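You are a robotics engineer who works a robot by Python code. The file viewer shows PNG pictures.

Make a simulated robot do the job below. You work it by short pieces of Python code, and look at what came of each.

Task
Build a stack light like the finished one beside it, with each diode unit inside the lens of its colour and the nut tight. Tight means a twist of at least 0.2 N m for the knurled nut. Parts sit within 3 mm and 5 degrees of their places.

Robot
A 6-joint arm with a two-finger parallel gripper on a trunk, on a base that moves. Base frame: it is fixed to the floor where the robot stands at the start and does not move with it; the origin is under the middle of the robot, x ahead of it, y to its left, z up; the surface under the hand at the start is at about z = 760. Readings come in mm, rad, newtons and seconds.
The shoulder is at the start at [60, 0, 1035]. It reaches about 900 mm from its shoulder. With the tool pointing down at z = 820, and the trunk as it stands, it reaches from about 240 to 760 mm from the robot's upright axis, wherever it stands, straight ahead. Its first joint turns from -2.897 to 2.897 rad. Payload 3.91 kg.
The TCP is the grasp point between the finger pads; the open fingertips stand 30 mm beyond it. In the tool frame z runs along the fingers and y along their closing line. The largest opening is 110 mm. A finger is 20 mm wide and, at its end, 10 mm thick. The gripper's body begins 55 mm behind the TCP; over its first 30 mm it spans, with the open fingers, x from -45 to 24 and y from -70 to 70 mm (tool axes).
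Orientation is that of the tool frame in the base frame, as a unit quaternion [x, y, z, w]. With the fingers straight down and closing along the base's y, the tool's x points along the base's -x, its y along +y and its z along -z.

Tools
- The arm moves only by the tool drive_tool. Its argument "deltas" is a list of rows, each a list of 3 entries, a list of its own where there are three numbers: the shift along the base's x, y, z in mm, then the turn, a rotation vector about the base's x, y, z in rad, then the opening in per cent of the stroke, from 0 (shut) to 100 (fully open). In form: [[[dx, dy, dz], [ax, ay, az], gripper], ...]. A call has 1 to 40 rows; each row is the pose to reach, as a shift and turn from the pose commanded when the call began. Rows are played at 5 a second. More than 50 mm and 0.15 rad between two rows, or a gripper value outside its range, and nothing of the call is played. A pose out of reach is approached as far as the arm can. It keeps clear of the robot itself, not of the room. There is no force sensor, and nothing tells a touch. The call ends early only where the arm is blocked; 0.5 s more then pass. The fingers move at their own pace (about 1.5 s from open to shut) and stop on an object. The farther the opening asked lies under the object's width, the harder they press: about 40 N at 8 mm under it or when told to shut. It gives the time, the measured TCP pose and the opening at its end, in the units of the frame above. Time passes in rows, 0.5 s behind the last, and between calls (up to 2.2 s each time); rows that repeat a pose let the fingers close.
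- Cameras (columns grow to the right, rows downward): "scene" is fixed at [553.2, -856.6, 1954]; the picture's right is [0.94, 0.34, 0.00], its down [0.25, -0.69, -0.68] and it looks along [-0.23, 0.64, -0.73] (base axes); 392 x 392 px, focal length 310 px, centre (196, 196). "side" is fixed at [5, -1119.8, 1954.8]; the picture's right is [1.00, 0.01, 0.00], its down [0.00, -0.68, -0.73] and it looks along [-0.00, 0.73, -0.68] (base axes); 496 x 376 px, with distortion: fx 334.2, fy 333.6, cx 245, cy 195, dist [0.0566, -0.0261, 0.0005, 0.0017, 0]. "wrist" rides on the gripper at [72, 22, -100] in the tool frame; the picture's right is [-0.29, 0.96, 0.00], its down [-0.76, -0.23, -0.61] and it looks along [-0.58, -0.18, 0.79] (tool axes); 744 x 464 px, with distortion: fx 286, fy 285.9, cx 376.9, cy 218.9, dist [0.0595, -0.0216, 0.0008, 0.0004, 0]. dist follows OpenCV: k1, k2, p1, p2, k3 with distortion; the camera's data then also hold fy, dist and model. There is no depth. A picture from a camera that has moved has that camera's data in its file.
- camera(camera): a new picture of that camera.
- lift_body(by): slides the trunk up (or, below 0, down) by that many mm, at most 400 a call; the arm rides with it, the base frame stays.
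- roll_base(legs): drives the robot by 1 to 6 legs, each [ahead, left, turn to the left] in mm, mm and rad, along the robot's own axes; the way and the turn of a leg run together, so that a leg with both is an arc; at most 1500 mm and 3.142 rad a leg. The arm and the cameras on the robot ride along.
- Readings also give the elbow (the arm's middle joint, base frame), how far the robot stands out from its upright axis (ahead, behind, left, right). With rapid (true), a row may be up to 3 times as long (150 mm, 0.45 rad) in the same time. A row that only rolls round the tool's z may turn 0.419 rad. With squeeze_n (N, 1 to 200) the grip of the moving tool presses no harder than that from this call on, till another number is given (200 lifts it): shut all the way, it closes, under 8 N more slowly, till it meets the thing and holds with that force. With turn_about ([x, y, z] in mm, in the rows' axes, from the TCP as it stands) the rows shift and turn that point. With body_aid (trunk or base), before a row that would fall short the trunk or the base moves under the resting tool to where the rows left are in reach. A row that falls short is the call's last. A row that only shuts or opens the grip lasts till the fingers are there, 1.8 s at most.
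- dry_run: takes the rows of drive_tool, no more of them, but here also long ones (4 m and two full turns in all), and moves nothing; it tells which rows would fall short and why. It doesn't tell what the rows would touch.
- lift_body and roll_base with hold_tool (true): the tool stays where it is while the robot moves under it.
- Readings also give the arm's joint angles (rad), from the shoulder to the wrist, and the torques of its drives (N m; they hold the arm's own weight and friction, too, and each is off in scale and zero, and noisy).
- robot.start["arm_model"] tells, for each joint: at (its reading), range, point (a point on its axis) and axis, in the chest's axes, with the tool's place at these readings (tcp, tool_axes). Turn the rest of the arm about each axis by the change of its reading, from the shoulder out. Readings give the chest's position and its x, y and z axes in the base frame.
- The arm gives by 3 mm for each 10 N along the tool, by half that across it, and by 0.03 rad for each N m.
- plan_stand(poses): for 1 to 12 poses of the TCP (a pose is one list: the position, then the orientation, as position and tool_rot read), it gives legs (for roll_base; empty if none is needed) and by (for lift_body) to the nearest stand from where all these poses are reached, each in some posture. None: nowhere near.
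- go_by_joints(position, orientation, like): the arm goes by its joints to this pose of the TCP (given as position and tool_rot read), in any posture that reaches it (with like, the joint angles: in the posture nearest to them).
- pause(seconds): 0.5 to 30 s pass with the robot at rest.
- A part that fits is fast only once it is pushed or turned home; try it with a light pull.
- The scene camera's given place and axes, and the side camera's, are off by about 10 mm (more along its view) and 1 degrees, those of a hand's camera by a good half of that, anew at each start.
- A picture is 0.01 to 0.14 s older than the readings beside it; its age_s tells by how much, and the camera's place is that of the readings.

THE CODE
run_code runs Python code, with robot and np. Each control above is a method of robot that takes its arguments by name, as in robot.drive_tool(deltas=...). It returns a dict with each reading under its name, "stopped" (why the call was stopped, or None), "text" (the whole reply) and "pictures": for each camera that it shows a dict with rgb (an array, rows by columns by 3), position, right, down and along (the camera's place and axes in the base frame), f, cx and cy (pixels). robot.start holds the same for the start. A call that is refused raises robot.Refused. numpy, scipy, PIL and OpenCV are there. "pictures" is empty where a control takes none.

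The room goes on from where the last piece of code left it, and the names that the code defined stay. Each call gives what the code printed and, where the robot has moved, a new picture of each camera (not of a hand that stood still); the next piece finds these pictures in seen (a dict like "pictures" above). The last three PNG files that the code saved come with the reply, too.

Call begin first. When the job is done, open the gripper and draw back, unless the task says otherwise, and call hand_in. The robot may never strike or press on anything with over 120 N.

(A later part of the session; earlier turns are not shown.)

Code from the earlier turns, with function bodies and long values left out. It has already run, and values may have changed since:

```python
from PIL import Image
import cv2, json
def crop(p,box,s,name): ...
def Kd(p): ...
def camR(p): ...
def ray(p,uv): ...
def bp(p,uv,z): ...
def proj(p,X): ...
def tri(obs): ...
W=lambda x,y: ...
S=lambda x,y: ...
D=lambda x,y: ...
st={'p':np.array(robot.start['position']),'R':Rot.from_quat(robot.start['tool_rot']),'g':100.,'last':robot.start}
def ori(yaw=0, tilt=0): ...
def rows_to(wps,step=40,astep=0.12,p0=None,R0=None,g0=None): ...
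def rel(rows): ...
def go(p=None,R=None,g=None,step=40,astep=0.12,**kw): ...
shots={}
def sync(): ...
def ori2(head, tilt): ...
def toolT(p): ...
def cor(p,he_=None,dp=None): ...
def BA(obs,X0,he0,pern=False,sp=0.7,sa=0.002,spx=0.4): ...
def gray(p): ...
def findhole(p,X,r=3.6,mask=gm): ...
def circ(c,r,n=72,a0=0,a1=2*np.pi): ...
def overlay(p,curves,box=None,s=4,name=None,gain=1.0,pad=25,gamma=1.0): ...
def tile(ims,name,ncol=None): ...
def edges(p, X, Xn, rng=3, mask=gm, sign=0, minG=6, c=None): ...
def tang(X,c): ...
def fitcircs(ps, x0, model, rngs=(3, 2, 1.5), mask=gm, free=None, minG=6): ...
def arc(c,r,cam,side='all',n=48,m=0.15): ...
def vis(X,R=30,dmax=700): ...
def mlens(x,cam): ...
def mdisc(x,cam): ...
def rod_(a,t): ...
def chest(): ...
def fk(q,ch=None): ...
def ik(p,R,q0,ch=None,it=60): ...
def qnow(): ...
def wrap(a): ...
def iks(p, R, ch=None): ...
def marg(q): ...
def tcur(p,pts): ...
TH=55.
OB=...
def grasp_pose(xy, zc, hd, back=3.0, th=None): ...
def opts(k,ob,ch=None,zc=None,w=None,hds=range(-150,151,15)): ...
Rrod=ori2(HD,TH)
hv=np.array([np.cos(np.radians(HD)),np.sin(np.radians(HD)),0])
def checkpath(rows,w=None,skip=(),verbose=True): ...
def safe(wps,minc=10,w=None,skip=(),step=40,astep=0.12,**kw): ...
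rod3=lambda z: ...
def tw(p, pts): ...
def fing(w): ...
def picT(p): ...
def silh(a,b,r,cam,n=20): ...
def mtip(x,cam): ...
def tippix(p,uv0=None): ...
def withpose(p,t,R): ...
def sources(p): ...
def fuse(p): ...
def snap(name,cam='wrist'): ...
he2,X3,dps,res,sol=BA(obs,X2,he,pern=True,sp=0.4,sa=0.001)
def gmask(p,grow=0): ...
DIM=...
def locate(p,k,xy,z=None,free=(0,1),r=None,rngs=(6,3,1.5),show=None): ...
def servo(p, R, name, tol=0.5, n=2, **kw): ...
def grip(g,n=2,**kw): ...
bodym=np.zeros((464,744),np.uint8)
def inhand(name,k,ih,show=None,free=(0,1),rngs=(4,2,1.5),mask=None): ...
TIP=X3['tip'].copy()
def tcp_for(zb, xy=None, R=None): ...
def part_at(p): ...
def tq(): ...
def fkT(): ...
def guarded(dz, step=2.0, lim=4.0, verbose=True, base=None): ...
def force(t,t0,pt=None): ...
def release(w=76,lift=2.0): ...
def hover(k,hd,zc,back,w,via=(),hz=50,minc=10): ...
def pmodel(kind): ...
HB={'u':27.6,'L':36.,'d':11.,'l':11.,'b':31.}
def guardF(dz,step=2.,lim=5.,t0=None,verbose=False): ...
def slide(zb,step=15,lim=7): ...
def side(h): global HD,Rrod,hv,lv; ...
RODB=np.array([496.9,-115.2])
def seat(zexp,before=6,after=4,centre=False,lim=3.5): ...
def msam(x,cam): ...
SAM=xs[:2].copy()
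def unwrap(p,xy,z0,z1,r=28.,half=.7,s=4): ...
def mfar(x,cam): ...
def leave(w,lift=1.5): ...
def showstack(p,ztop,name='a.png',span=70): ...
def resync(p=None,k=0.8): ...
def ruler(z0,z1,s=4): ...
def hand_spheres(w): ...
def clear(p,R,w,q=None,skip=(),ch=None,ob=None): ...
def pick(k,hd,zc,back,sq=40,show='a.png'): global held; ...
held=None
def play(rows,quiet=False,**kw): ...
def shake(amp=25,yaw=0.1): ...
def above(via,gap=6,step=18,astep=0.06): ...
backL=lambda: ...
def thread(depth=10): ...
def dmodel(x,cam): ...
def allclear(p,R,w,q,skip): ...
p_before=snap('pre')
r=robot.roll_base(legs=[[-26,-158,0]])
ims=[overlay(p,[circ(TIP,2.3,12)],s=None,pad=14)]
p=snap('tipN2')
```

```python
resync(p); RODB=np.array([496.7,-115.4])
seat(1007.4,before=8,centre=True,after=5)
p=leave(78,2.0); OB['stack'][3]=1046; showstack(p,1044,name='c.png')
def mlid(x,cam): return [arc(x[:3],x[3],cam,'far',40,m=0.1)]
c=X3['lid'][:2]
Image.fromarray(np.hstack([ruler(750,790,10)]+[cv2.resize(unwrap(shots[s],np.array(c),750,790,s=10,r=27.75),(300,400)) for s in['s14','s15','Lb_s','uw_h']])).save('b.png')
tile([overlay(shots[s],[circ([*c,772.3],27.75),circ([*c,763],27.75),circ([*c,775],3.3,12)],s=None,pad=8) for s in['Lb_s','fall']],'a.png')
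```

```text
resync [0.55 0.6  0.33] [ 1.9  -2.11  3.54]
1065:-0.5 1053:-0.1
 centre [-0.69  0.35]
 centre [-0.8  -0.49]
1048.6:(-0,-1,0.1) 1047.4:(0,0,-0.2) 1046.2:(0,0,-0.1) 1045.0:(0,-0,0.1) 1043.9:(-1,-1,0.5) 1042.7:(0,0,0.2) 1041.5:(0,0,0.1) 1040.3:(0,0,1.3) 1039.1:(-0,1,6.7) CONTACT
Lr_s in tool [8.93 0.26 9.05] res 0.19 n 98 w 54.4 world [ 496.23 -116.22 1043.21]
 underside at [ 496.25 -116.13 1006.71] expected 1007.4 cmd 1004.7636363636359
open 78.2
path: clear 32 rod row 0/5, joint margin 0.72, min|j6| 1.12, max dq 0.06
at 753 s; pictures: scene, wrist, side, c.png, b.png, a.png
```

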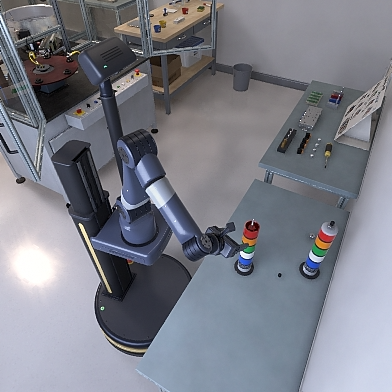

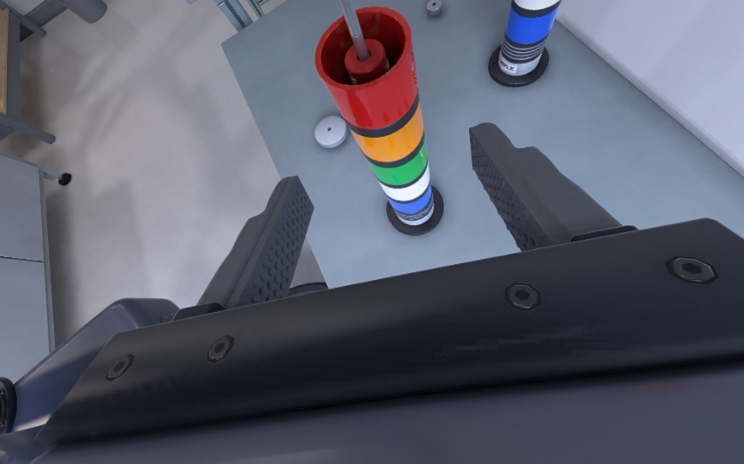

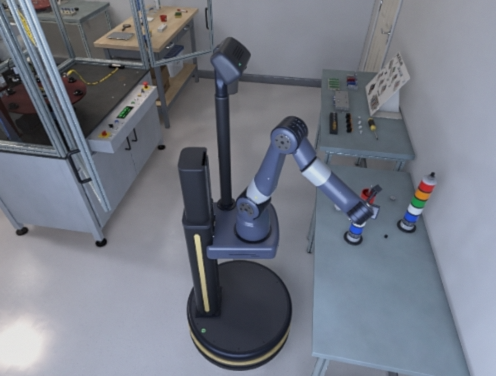

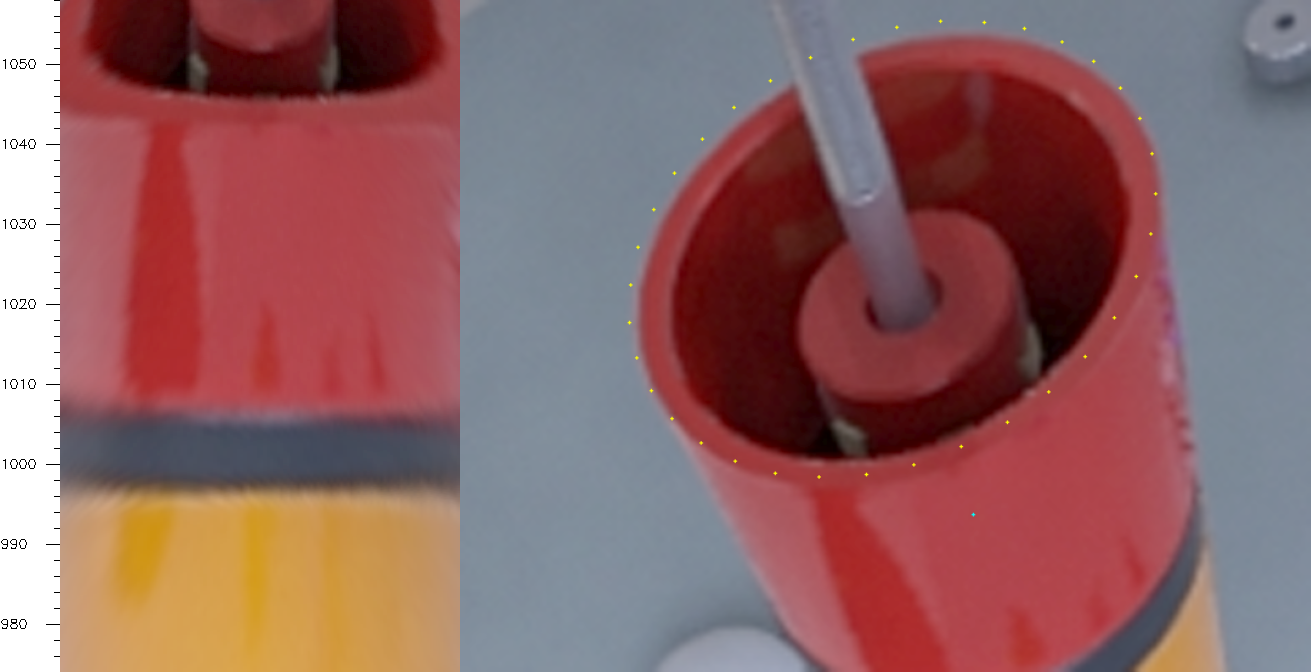

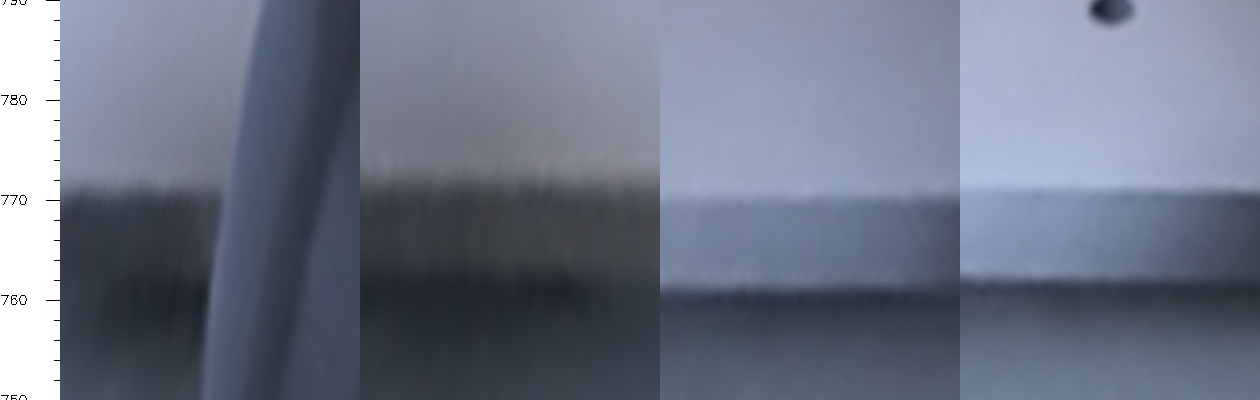

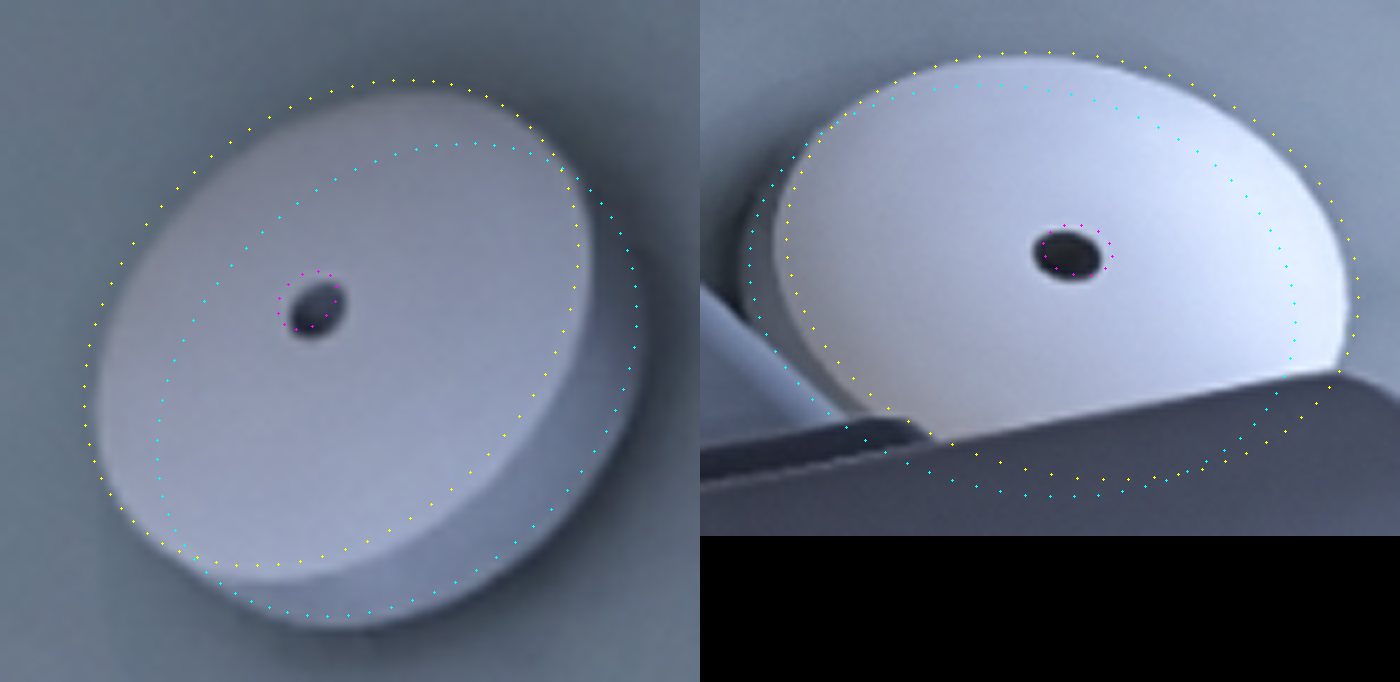

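```python
DIM['l']=dict(top=774.2,fl=770.8,r=27.85); HB['l']=10.8
safe([(rod3(1150)-hv*110,Rrod),([430,-150,1185],ori(-118,0)),([440,-60,1185],ori(0,0))],quiet=True)
TH=0.; side(180.); hv=np.array([1.,0,0]); lv=np.array([0,1.,0])
x=hover('lid',180,761.3,-10,76,via=[([470,70,1120],ori(0,0))])
pick('lid',180,761.3,-10,sq=200)
```

```text
path: clear 66 stack row 0/29, joint margin 0.35, min|j6| 1.34, max dq 0.13
path: clear 33 lid row 11/12, joint margin 0.39, min|j6| 0.88, max dq 0.10
lid fit [477.71  84.02 770.8   27.85] res 0.11 n 60 hole [477.56  83.94 773.4 ]
lid fit [477.71  84.03 770.8   27.85] res 0.11 n 60 hole [477.56  83.95 773.4 ]
path: clear 94 table row 5/6, joint margin 1.06, min|j6| 0.78, max dq 0.02
822.5:(-0,0,0.5) 815.5:(0,0,-1.2) 808.5:(0,-0,-0.5) 801.5:(0,-0,1.2) 794.5:(-0,0,0.2)
lid fit [479.05  83.92 770.8   27.85] res 0.36 n 60 hole [478.47  83.79 773.4 ]
 to go [ 0.98  0.2  -4.54] [ 0.93 -3.21  1.64]
lid fit [478.04  84.08 770.8   27.85] res 0.21 n 60 hole [477.77  83.88 773.4 ]
 to go [-1.22  0.72  1.74] [ 1.49 -3.93  1.94]
lid fit [478.75  83.66 770.8   27.85] res 0.36 n 60 hole [478.31  83.6  773.4 ]
 to go [-0.07 -0.47 -0.65] [ 1.3  -2.48  2.47]
 width 54.3 F [0.36 0.02 2.88]
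lid fit [478.6   85.01 770.8   27.85] res 0.14 n 37 hole [478.21  84.75 773.4 ]
 in tool [-0.29  0.03 21.29]
lid_l in tool [-0.23 -0.19 21.29] res 0.29 n 59 w 54.3 world [477.44  83.99 775.73]
lid_l in tool [-0.28 -0.04 21.29] res 0.21 n 51 w 54.3 world [478.06  83.97 800.89]
at 771 s; pictures: scene, wrist, side, b.png, a.png
```

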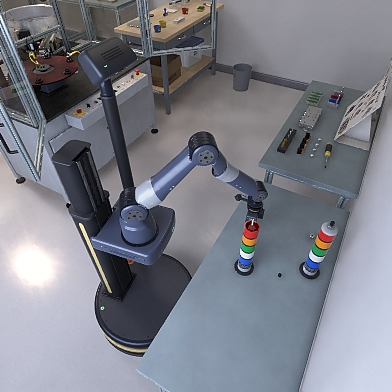

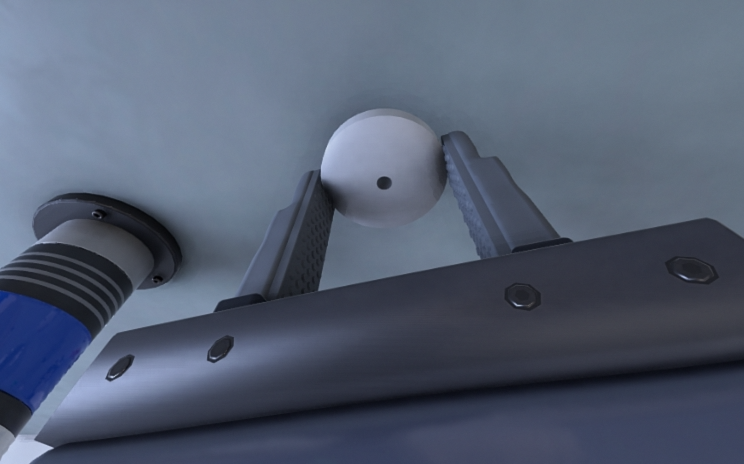

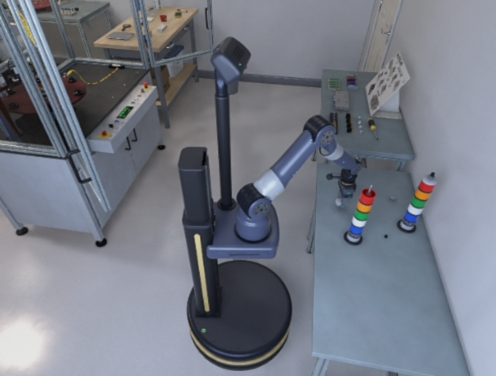

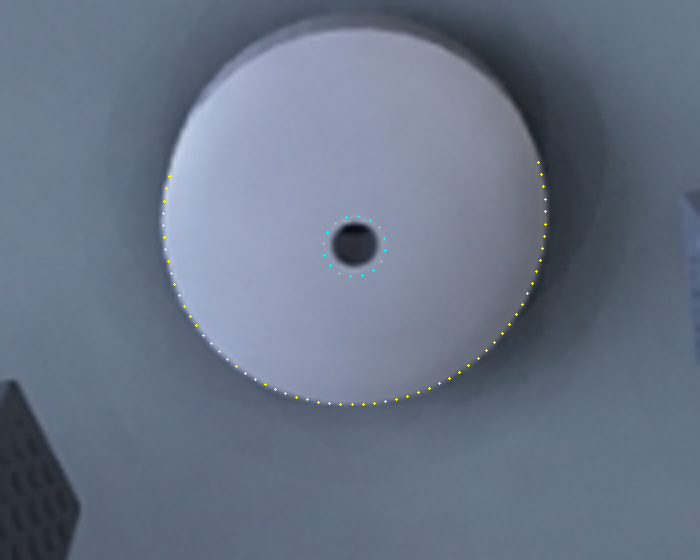

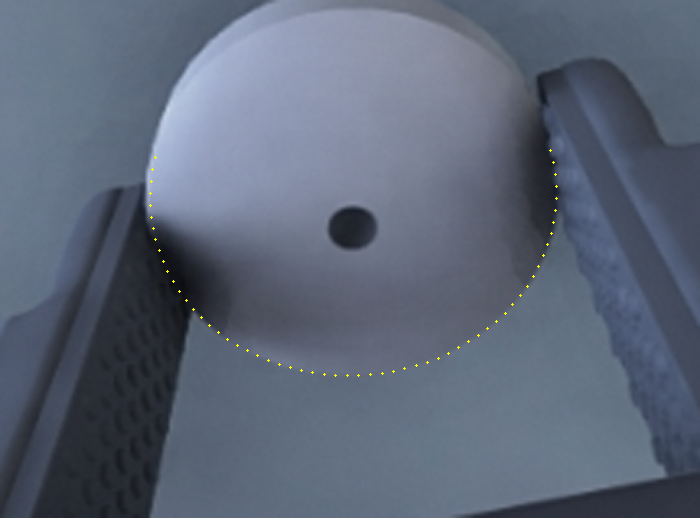

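```python
held['ih']=np.array([-0.05,0.0,21.29])
for w in [(st['p']+[0,0,100],),([490,60,1150],),(tcp_for(TIP[2]+30)+[40,0,0],),(tcp_for(TIP[2]+8)+[38,0,0],)]:
    safe([w],w=56,step=18,quiet=True); assert abs(st['last']['gripper_width']-54.3)<1.2
ims=[]
for i,d in enumerate([[0,0,0],[0,4,3],[3,-4,-1]]):
    go(st['p']+d,quiet=True); p=snap('tipV%d'%i); ims.append(overlay(p,[circ(TIP,2.3,12)],s=None,pad=14))
tile([cv2.resize(i,None,fx=.7,fy=.7) for i in ims],'a.png')
ih=inhand('tmp','l',held['ih'],mask=bodym)
```

```text
path: clear 98 stack row 0/6, joint margin 0.96, min|j6| 0.87, max dq 0.04
path: clear 94 stack row 3/13, joint margin 0.37, min|j6| 1.09, max dq 0.05
path: clear 35 rod row 8/11, joint margin 0.37, min|j6| 1.62, max dq 0.03
path: clear 37 rod row 1/2, joint margin 0.42, min|j6| 1.56, max dq 0.04
tmp in tool [-0.19 -0.15 21.29] res 0.30 n 57 w 54.3 world [ 538.72 -117.46 1101.42]
at 781 s; pictures: scene, wrist, side, a.png
```

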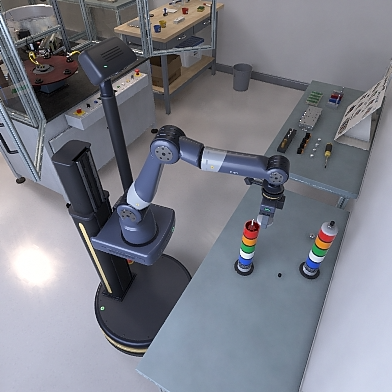

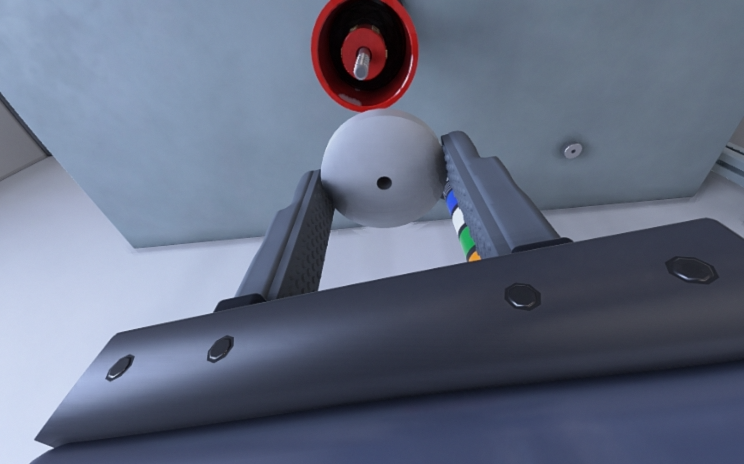

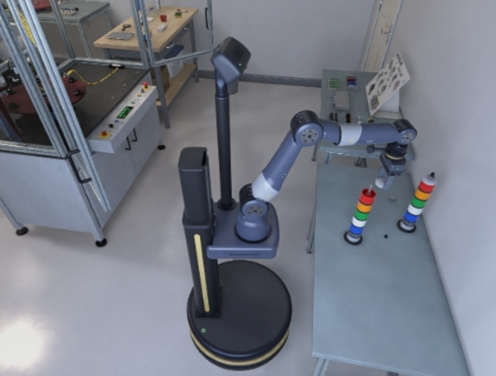

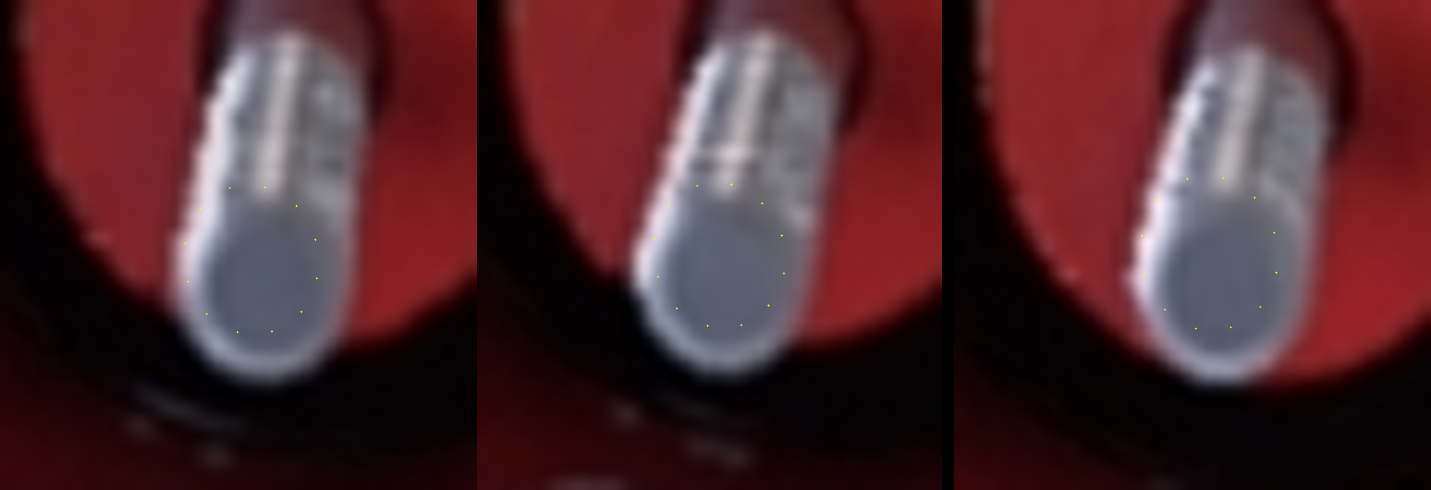

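```python
TIP0=TIP.copy()
E=[bp(cor(shots['tipV%d'%i]),proj(cor(shots['tipV%d'%i]),TIP)+d,TIP[2])-TIP for i,d in enumerate([(.7,1.5),(.1,1.65),(.57,1.7)])]; print(E)
TIP=TIP0+np.mean(E,0)*0.85; rodxy=TIP[:2].copy(); print(TIP)
hv=np.array([-.5,0,0])
above([])
thread(depth=10)
seat(1041.5,after=5)
```

```text
[array([0.62, 0.1 , 0.  ]), array([ 0.62, -0.17,  0.  ]), array([0.66, 0.03, 0.  ])]
[ 497.03 -115.72 1082.01]
path: clear 25 rod row 4/5, joint margin 0.40, min|j6| 1.52, max dq 0.07
lid_a in tool [-0.28 -0.11 21.29] res 0.32 n 51 w 54.3 world [ 497.78 -116.94 1103.3 ]
 off [ 0.53 -1.12 10.49] [1.63 1.11 2.71]
 off [-0.02 -0.53  7.82] [2.39 1.44 2.89]
 off [-0.02 -0.5   5.86]
1118.3:(0,0,0.5) 1116.3:(-0,0,0.3) 1114.3:(-0,0,0.0) 1112.3:(1,1,1.7) 1110.4:(3,1,-0.3) 1108.4:(2,2,1.0) 1106.4:(2,0,-1.0) 1104.4:(0,1,-0.5)
lid_t in tool [-0.36 -0.01 21.29] res 0.25 n 47 w 54.3 world [ 498.13 -115.86 1083.35]
 off [ 0.84 -0.12 -9.45]
 resync [ 1.05 -1.19  0.23] [ 0.08 -5.09 -3.32]
1092:0.5 1080:-0.3
1078.4:(0,0,0.2) 1077.1:(-2,1,-1.3) 1075.9:(-1,2,0.4) 1074.7:(-0,0,-0.3) 1073.5:(-1,1,0.6) 1072.3:(0,-0,-0.4) 1071.0:(-0,1,1.7) 1069.8:(-0,-1,4.7) CONTACT
lid_s in tool [-0.3  -0.06 21.29] res 0.31 n 51 w 54.3 world [ 498.45 -115.97 1050.45]
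 underside at [ 498.27 -115.91 1039.65] expected 1041.5 cmd 1037.7222222222229
at 793 s; pictures: scene, wrist, side
```

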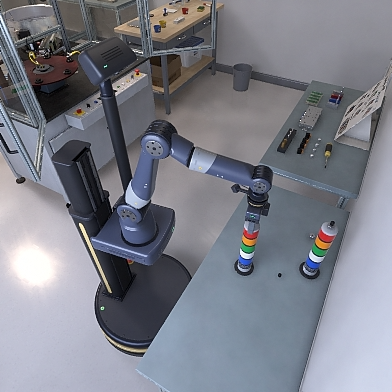

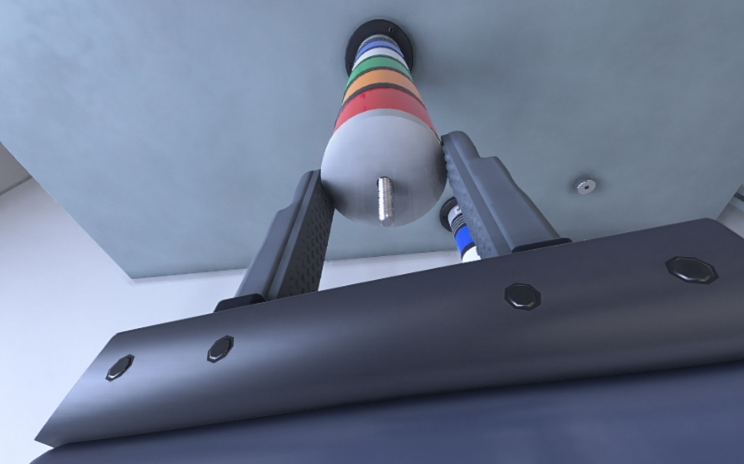

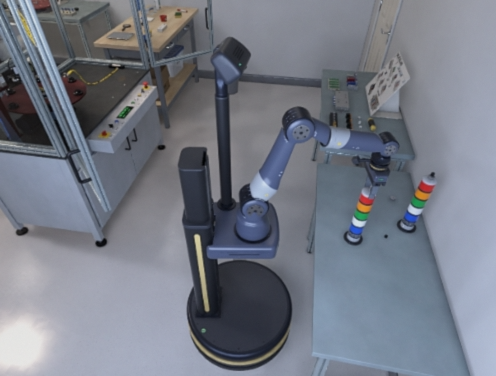

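```python
release(78,1.5); OB['stack'][3]=1056
safe([(st['p']+[0,0,70],None,None,20)],skip=('stack',),quiet=True)
p=snap('lid_done'); showstack(p,1052,name='c.png')
def prof(xy,lev): return [circ([*xy,z],r,36) for z,r in lev]
lev=[(1053,27.8),(1056,12.2),(1069.5,12.2),(1084,6.3),(1087,4)]
tile([overlay(shots[s],prof(SAM,lev),s=None,pad=12,gamma=.7) for s in['s8','b14','d3_a','s6']],'a.png',2)
c=OB['cap'][:2]
tile([overlay(shots[s],prof(c,[(760,6.3),(774,6.3),(777,4)]),s=None,pad=10,gamma=.6) for s in['b12','d4_l','uw_l','Lr_g']],'b.png',2)
```

```text
open 78.5
path: clear 33 rod row 0/4, joint margin 0.44, min|j6| 1.42, max dq 0.05
at 796 s; pictures: scene, wrist, side, c.png, a.png, b.png
```

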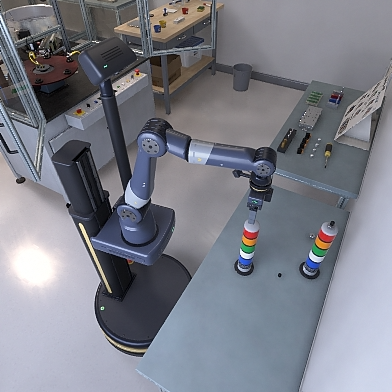

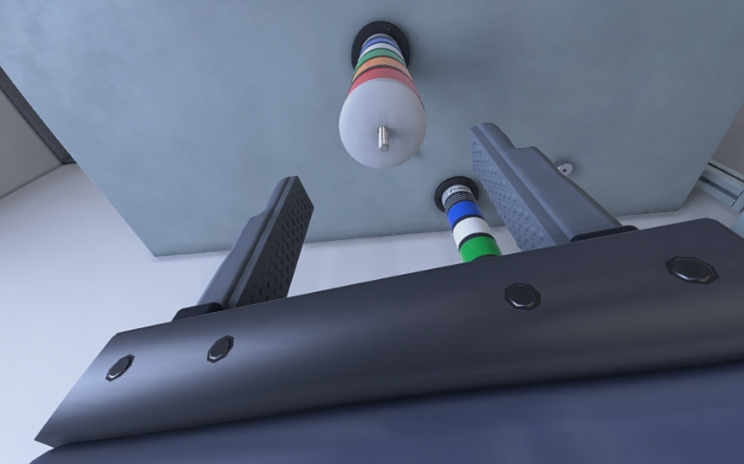

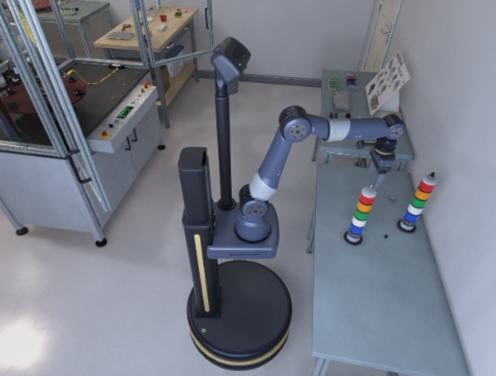

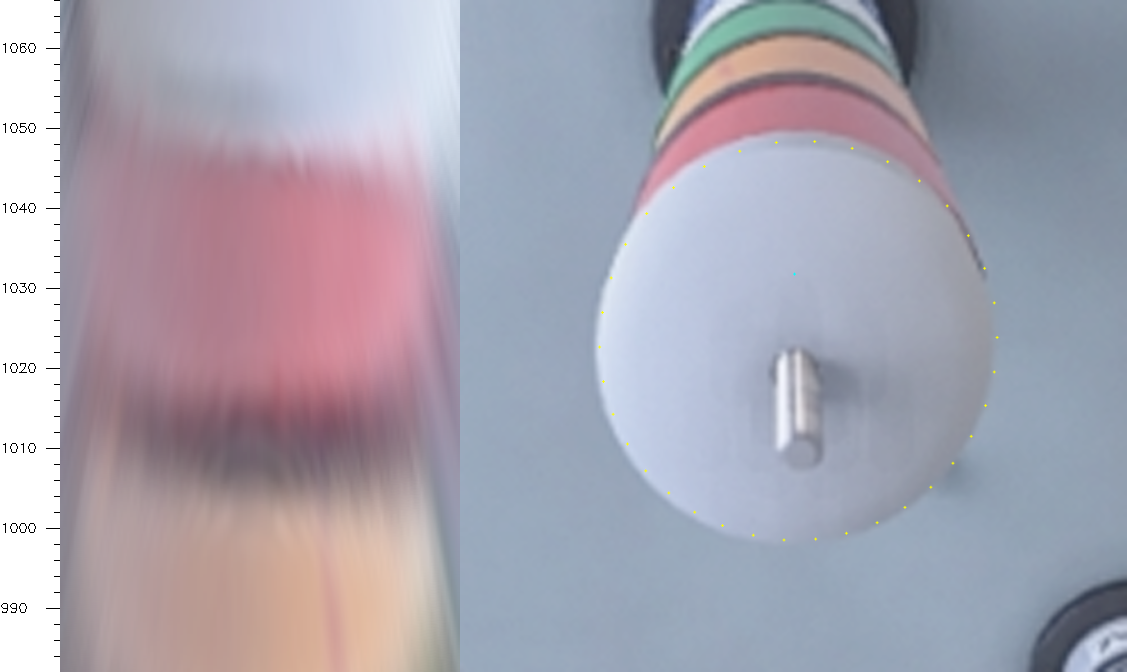

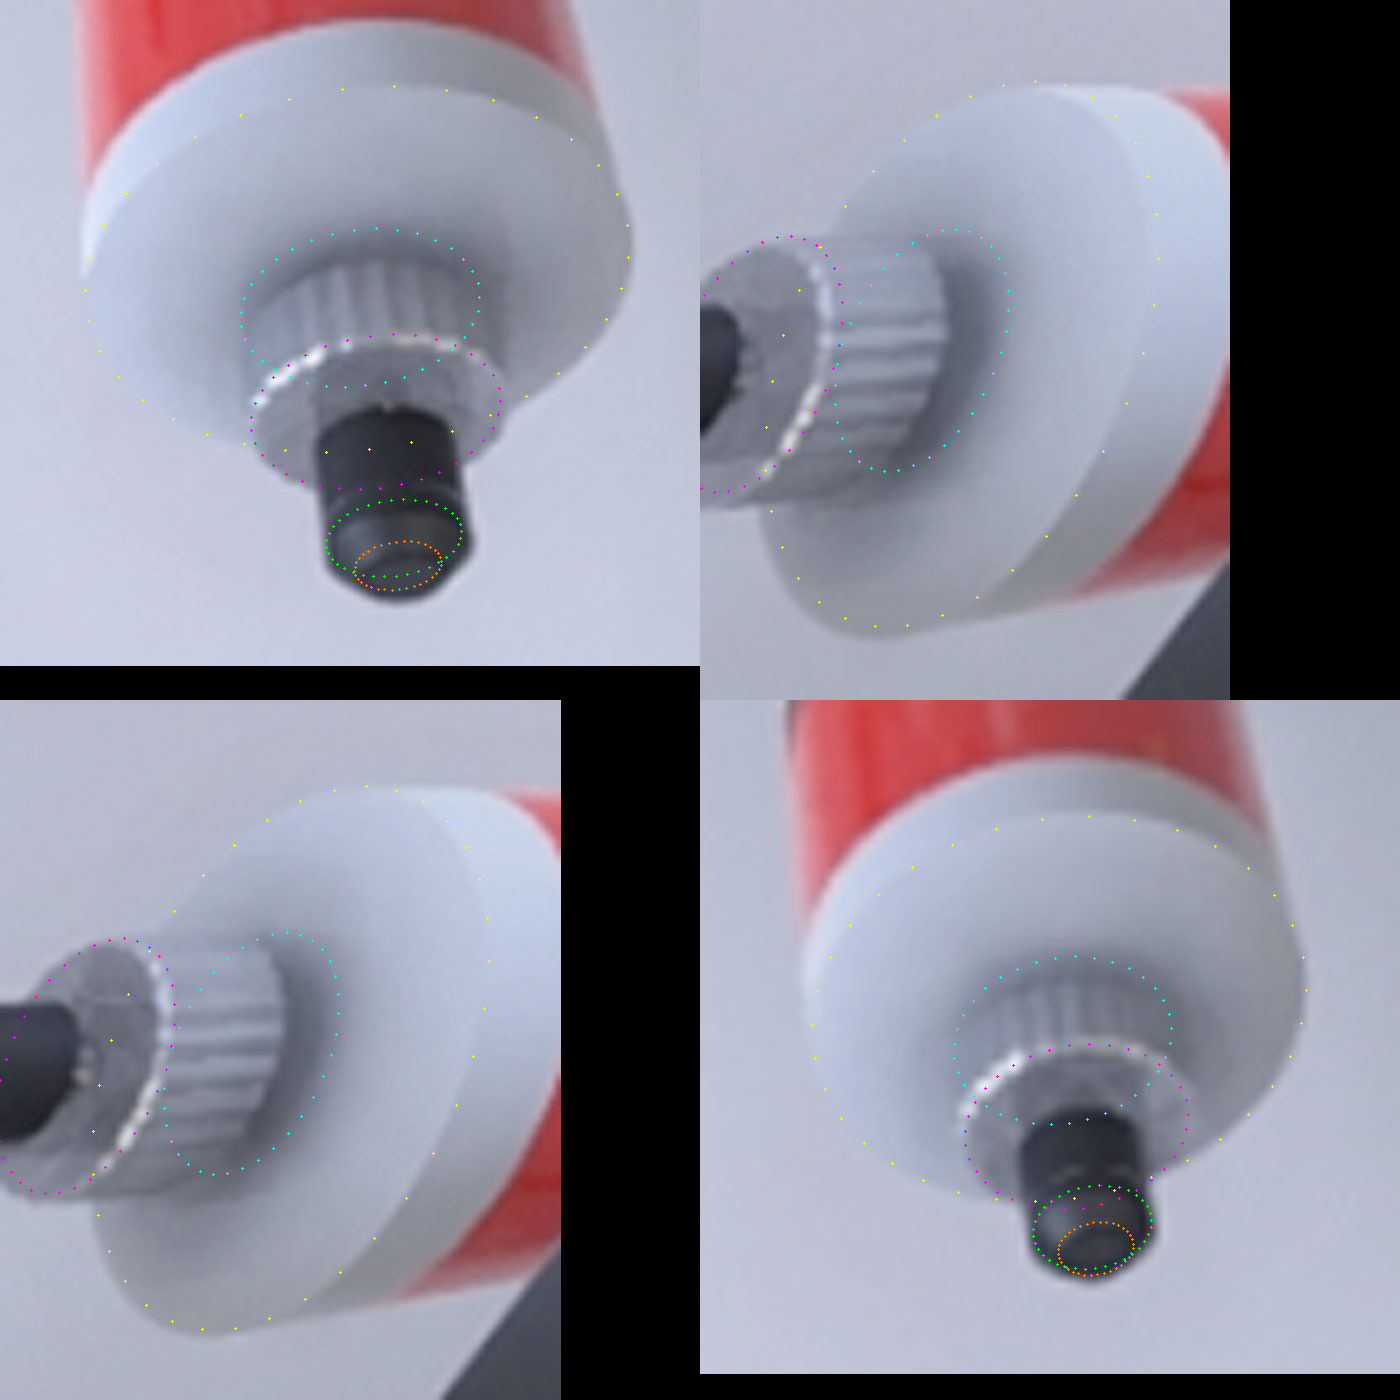

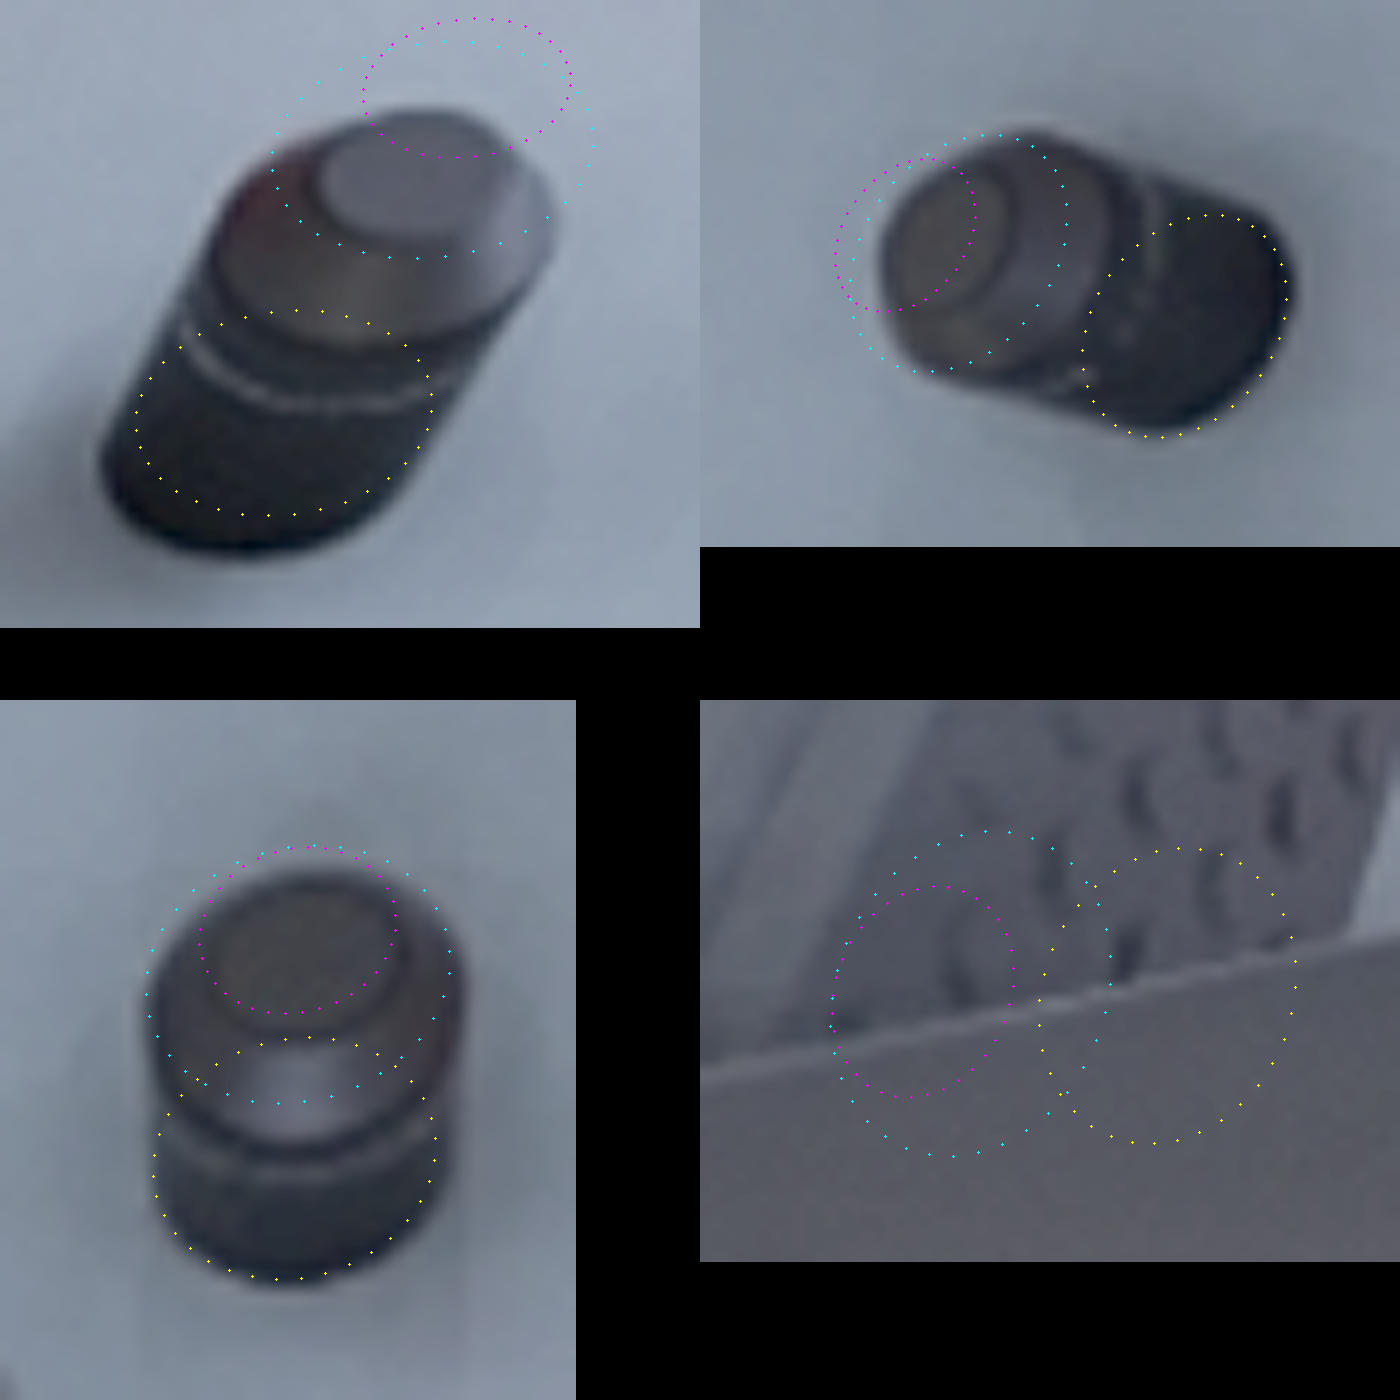

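```python
safe([([470,-116,1175],ori(0,0))],quiet=True)
def roll(leg):
    r=robot.roll_base(legs=[leg]); st['last']=r; print(r['stopped'],r['robot x, y, heading'],r['position'],r['chest position'])
    p=snap('post'); st['p']=p['T'].copy(); st['R']=p['R']; return p
p=roll([58,262,0])
DIM['n']=dict(top=774.,fl=774.,r=12.2); HB['n']=14.
OB['nut']=[755.5,145,13,775]
safe([([640,150,1000],ori(0,0),44/1.1),([690,148,880],ori(0,-8))],quiet=True); p=snap('n0')
safe([([700,148,810],ori(0,-15))],quiet=True); p=snap('n1')
c=OB['nut'][:2]
tile([overlay(shots[s],prof(c,[(774,12.2),(764,12.2),(760,7)]),s=None,pad=10,gamma=.7) for s in['n0','n1']],'a.png')
```

```text
path: clear 56 rod row 0/2, joint margin 0.37, min|j6| 1.60, max dq 0.04
None [33.3, 101.6, 0.005] [528.6, 139.5, 1176.1] [33.6, 102.0, 1034.6]
path: clear 88 nut row 9/10, joint margin 0.43, min|j6| 0.96, max dq 0.10
path: clear 33 nut row 1/2, joint margin 0.99, min|j6| 0.66, max dq 0.16
at 803 s; pictures: scene, wrist, side, a.png
```

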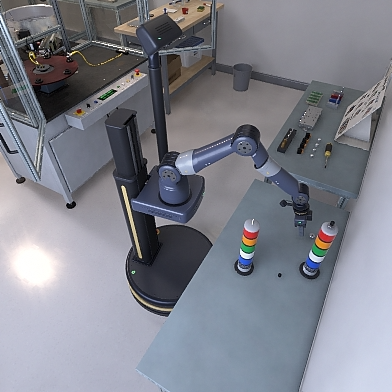

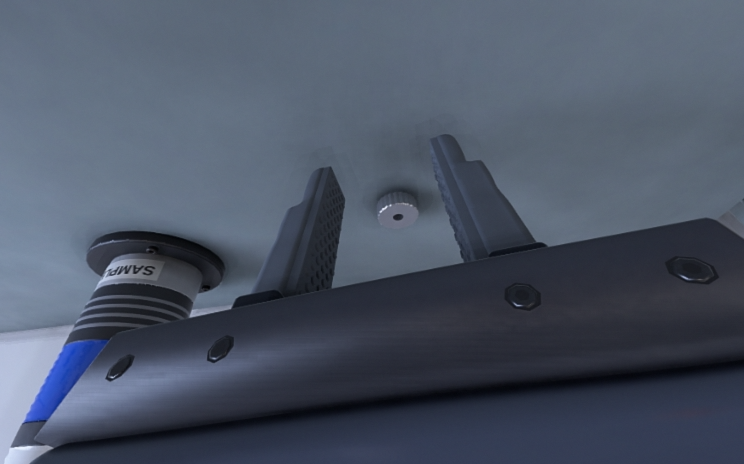

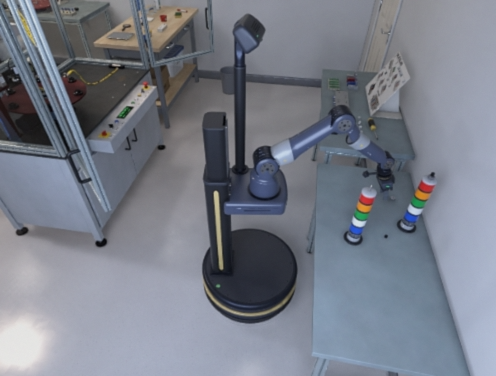

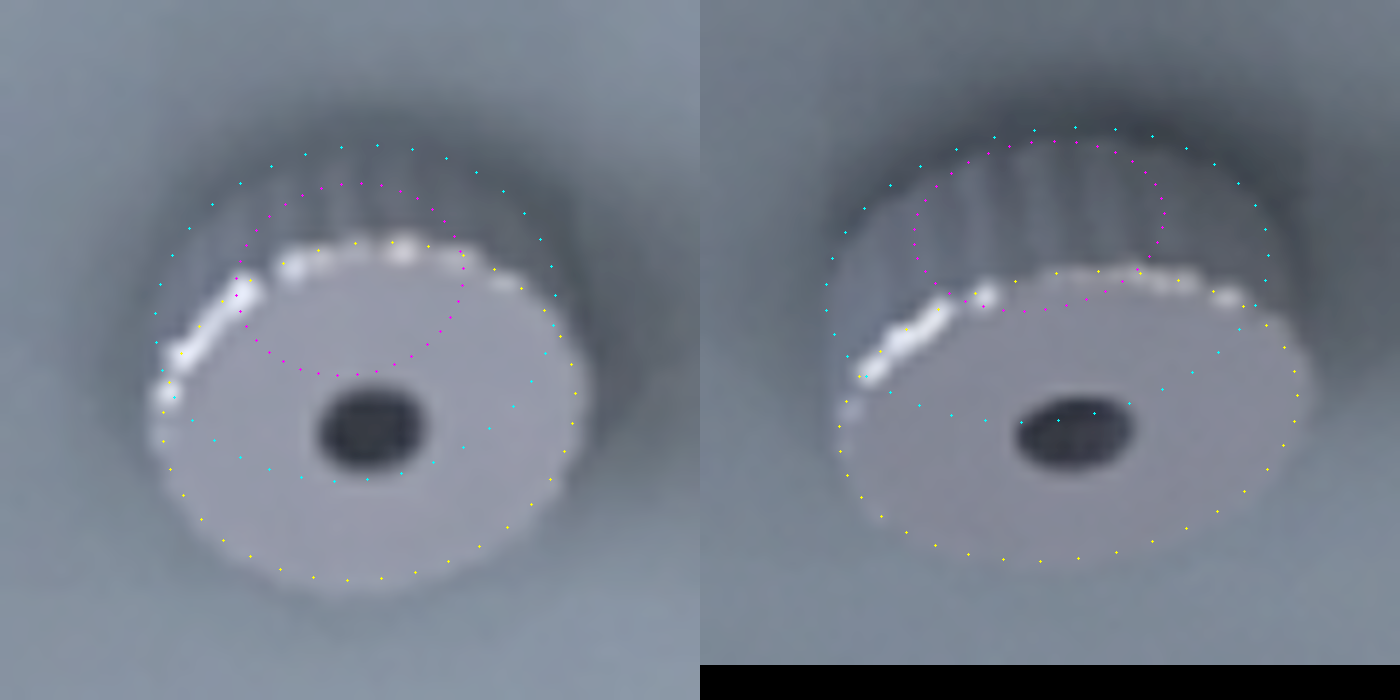

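```python
DIM['n']=dict(top=774.,fl=774.,r=12.7)
_pm=pmodel
def pmodel(kind):
    if kind=='n': return lambda x,cam:[arc(x[:3],3.1,cam,'all',24),arc(x[:3],x[3],cam,'far',12,m=0.5)]
    return _pm(kind)
print(fitcircs([shots['n0'],shots['n1']],[755.7,145,774,12.7],pmodel('n'),mask=bodym,rngs=(2,1.5)))
x=hover('nut',180,763,-10,44)
pick('nut',180,763,-10,sq=200)
```

```text
(array([756.31, 145.09, 774.14,  12.35]), np.float64(0.10436464859502367), 66)
path: clear 39 nut row 4/5, joint margin 0.45, min|j6| 0.89, max dq 0.28
nut fit [756.83 145.64 774.    12.7 ] res 0.30 n 36 hole [757.18 145.55 773.2 ]
nut fit [756.83 145.64 774.    12.7 ] res 0.30 n 36 hole [757.18 145.55 773.2 ]
path: clear 48 wall row 5/6, joint margin 0.45, min|j6| 1.26, max dq 0.02
823.9:(-0,-0,0.7) 816.9:(0,-0,-0.2) 809.9:(-0,0,0.6) 802.9:(-0,-0,0.3) 795.9:(-0,0,-0.1)
nut fit [756.32 145.58 774.    12.7 ] res 0.41 n 36 hole [756.86 145.23 773.2 ]
 to go [-1.3  -0.28 -2.47] [2.35 1.37 4.27]
nut fit [756.27 145.89 774.    12.7 ] res 0.29 n 36 hole [756.94 145.99 773.2 ]
 to go [ 0.19 -0.26 -0.73] [3.14 0.07 4.16]
 width 24.3 F [-0.23  0.21  0.11]
nut fit [755.85 146.33 774.    12.7 ] res 0.29 n 33 hole [756.5  146.35 773.2 ]
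 in tool [-0.14  0.2  19.56]
nut_l in tool [-0.16  0.19 19.56] res 0.32 n 36 w 24.3 world [755.35 147.07 781.55]
nut_l in tool [-0.17  0.18 19.56] res 0.29 n 34 w 24.3 world [756.07 146.9  805.13]
at 812 s; pictures: scene, wrist, side, b.png, a.png
```

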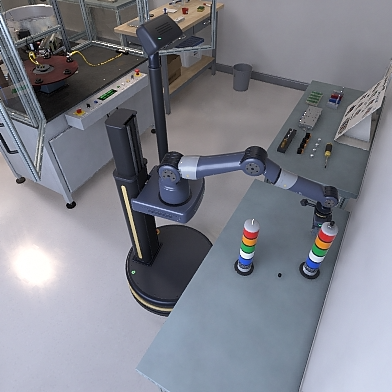

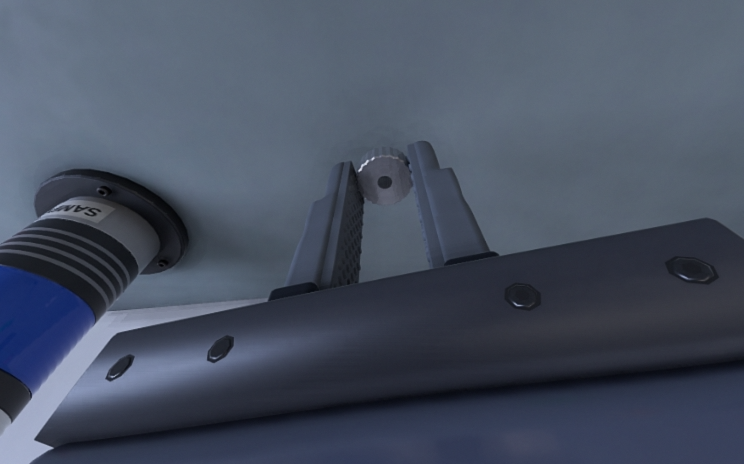

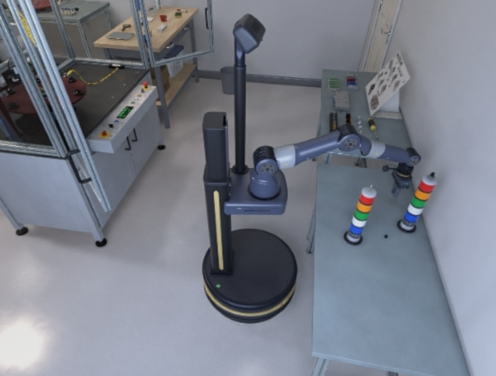

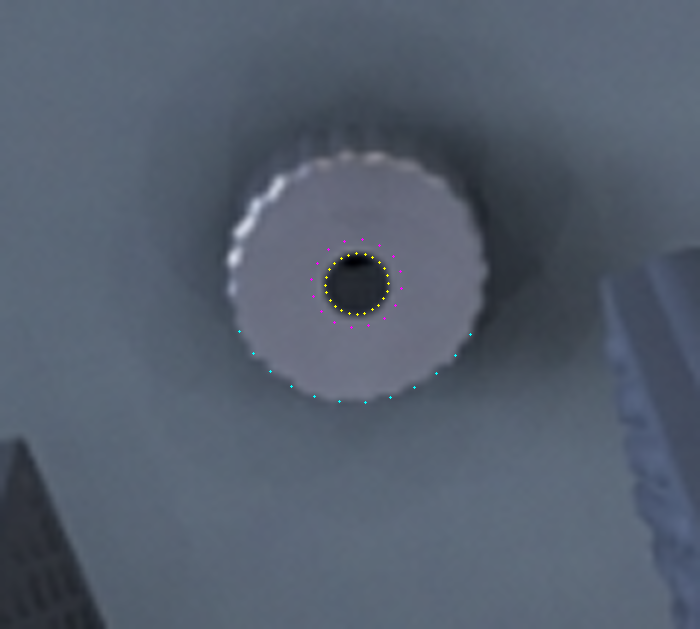

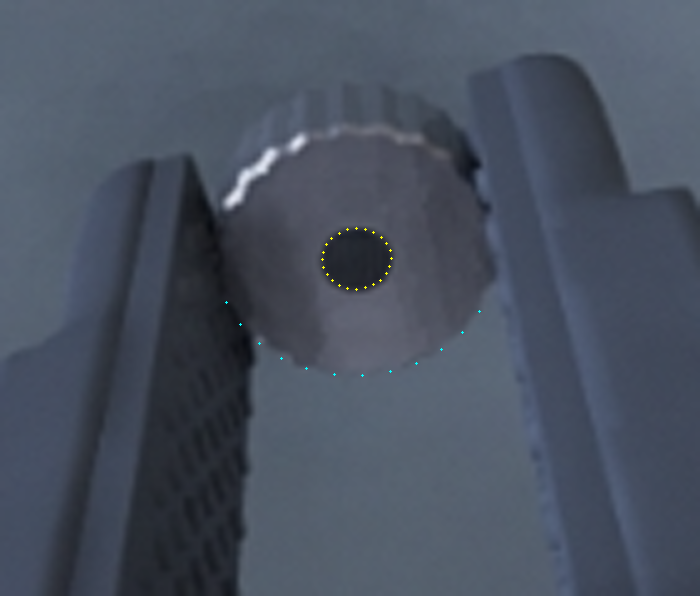

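```python
for w in [(st['p']+[-110,0,30],),([560,60,1000],),([520,0,1150],),(tcp_for(TIP[2]+25)+[20,0,0],),(tcp_for(TIP[2]+6)+[20,0,0],)]:
    safe([w],w=26,step=18,quiet=True); assert abs(st['last']['gripper_width']-24.3)<1.2
ims=[]
for i,d in enumerate([[0,0,0],[0,3,3],[-2,-3,8]]):
    go(st['p']+d,quiet=True); p=snap('tipW%d'%i); ims.append(overlay(p,[circ(TIP,2.3,12)],s=None,pad=14))
tile([cv2.resize(i,None,fx=.7,fy=.7) for i in ims],'a.png')
ih=inhand('tmp','n',held['ih'],mask=bodym)
```

```text
path: clear 64 wall row 0/7, joint margin 0.59, min|j6| 1.01, max dq 0.14
path: clear 85 stack row 10/11, joint margin 0.82, min|j6| 1.01, max dq 0.04
Traceback (most recent call last):
  File "code85", line 3, in <module>
    safe([w],w=26,step=18,quiet=True); assert abs(st['last']['gripper_width']-24.3)<1.2
                                              ^^^^^^^^^^^^^^^^^^^^^^^^^^^^^^^^^^^^^^^^^
AssertionError
at 817 s; pictures: scene, wrist, side
```

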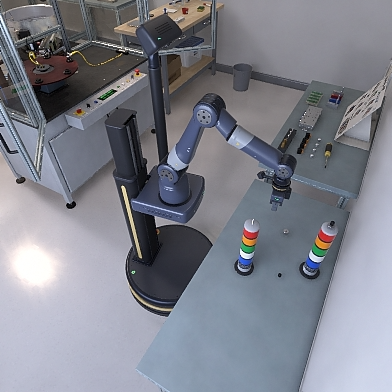

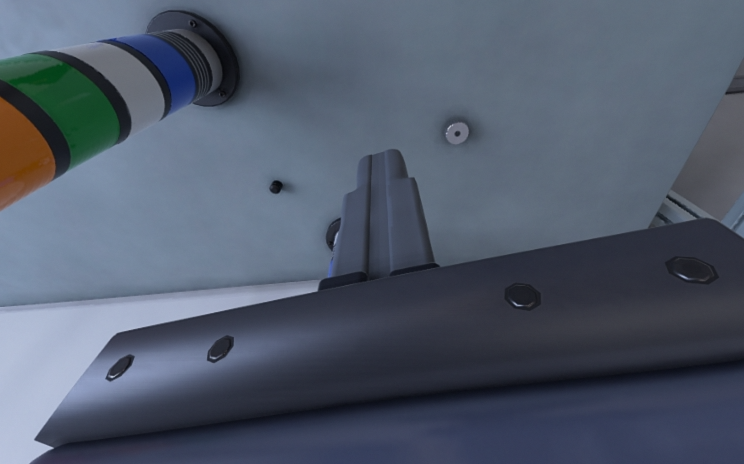

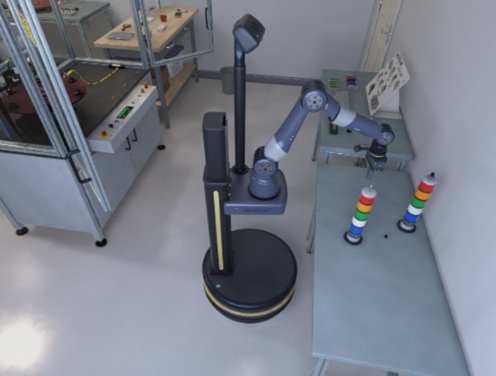

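```python
held=None
grip(44/1.1,1,quiet=True); p=snap('tmp')
c=bp(cor(p),(457,133),774)[:2]; print(c); OB['nut']=[c[0],c[1],13,775]
safe([([c[0]-65,c[1]+3,880],ori(0,-8))],quiet=True); p=snap('n2')
safe([([c[0]-60,c[1]+3,800],ori(0,-25))],quiet=True); p=snap('n3')
x,e,n=fitcircs([shots['n2'],shots['n3']],[*c,774,12.5],pmodel('n'),mask=bodym,rngs=(5,3,1.5)); print(x,e,n); c=x[:2]; OB['nut'][:2]=c
tile([overlay(shots[s],prof(c,[(774,12.5),(764.5,12.5),(760,7)]),s=None,pad=10,gamma=.7) for s in['n2','n3']],'a.png')
```

```text
[636.86 128.32]
path: clear 88 nut row 3/4, joint margin 0.94, min|j6| 0.71, max dq 0.14
path: clear 32 nut row 2/3, joint margin 0.89, min|j6| 0.08, max dq 0.32
[637.31 129.45 774.65  12.11] 0.11277969526530433 61
at 820 s; pictures: scene, wrist, side, a.png
```

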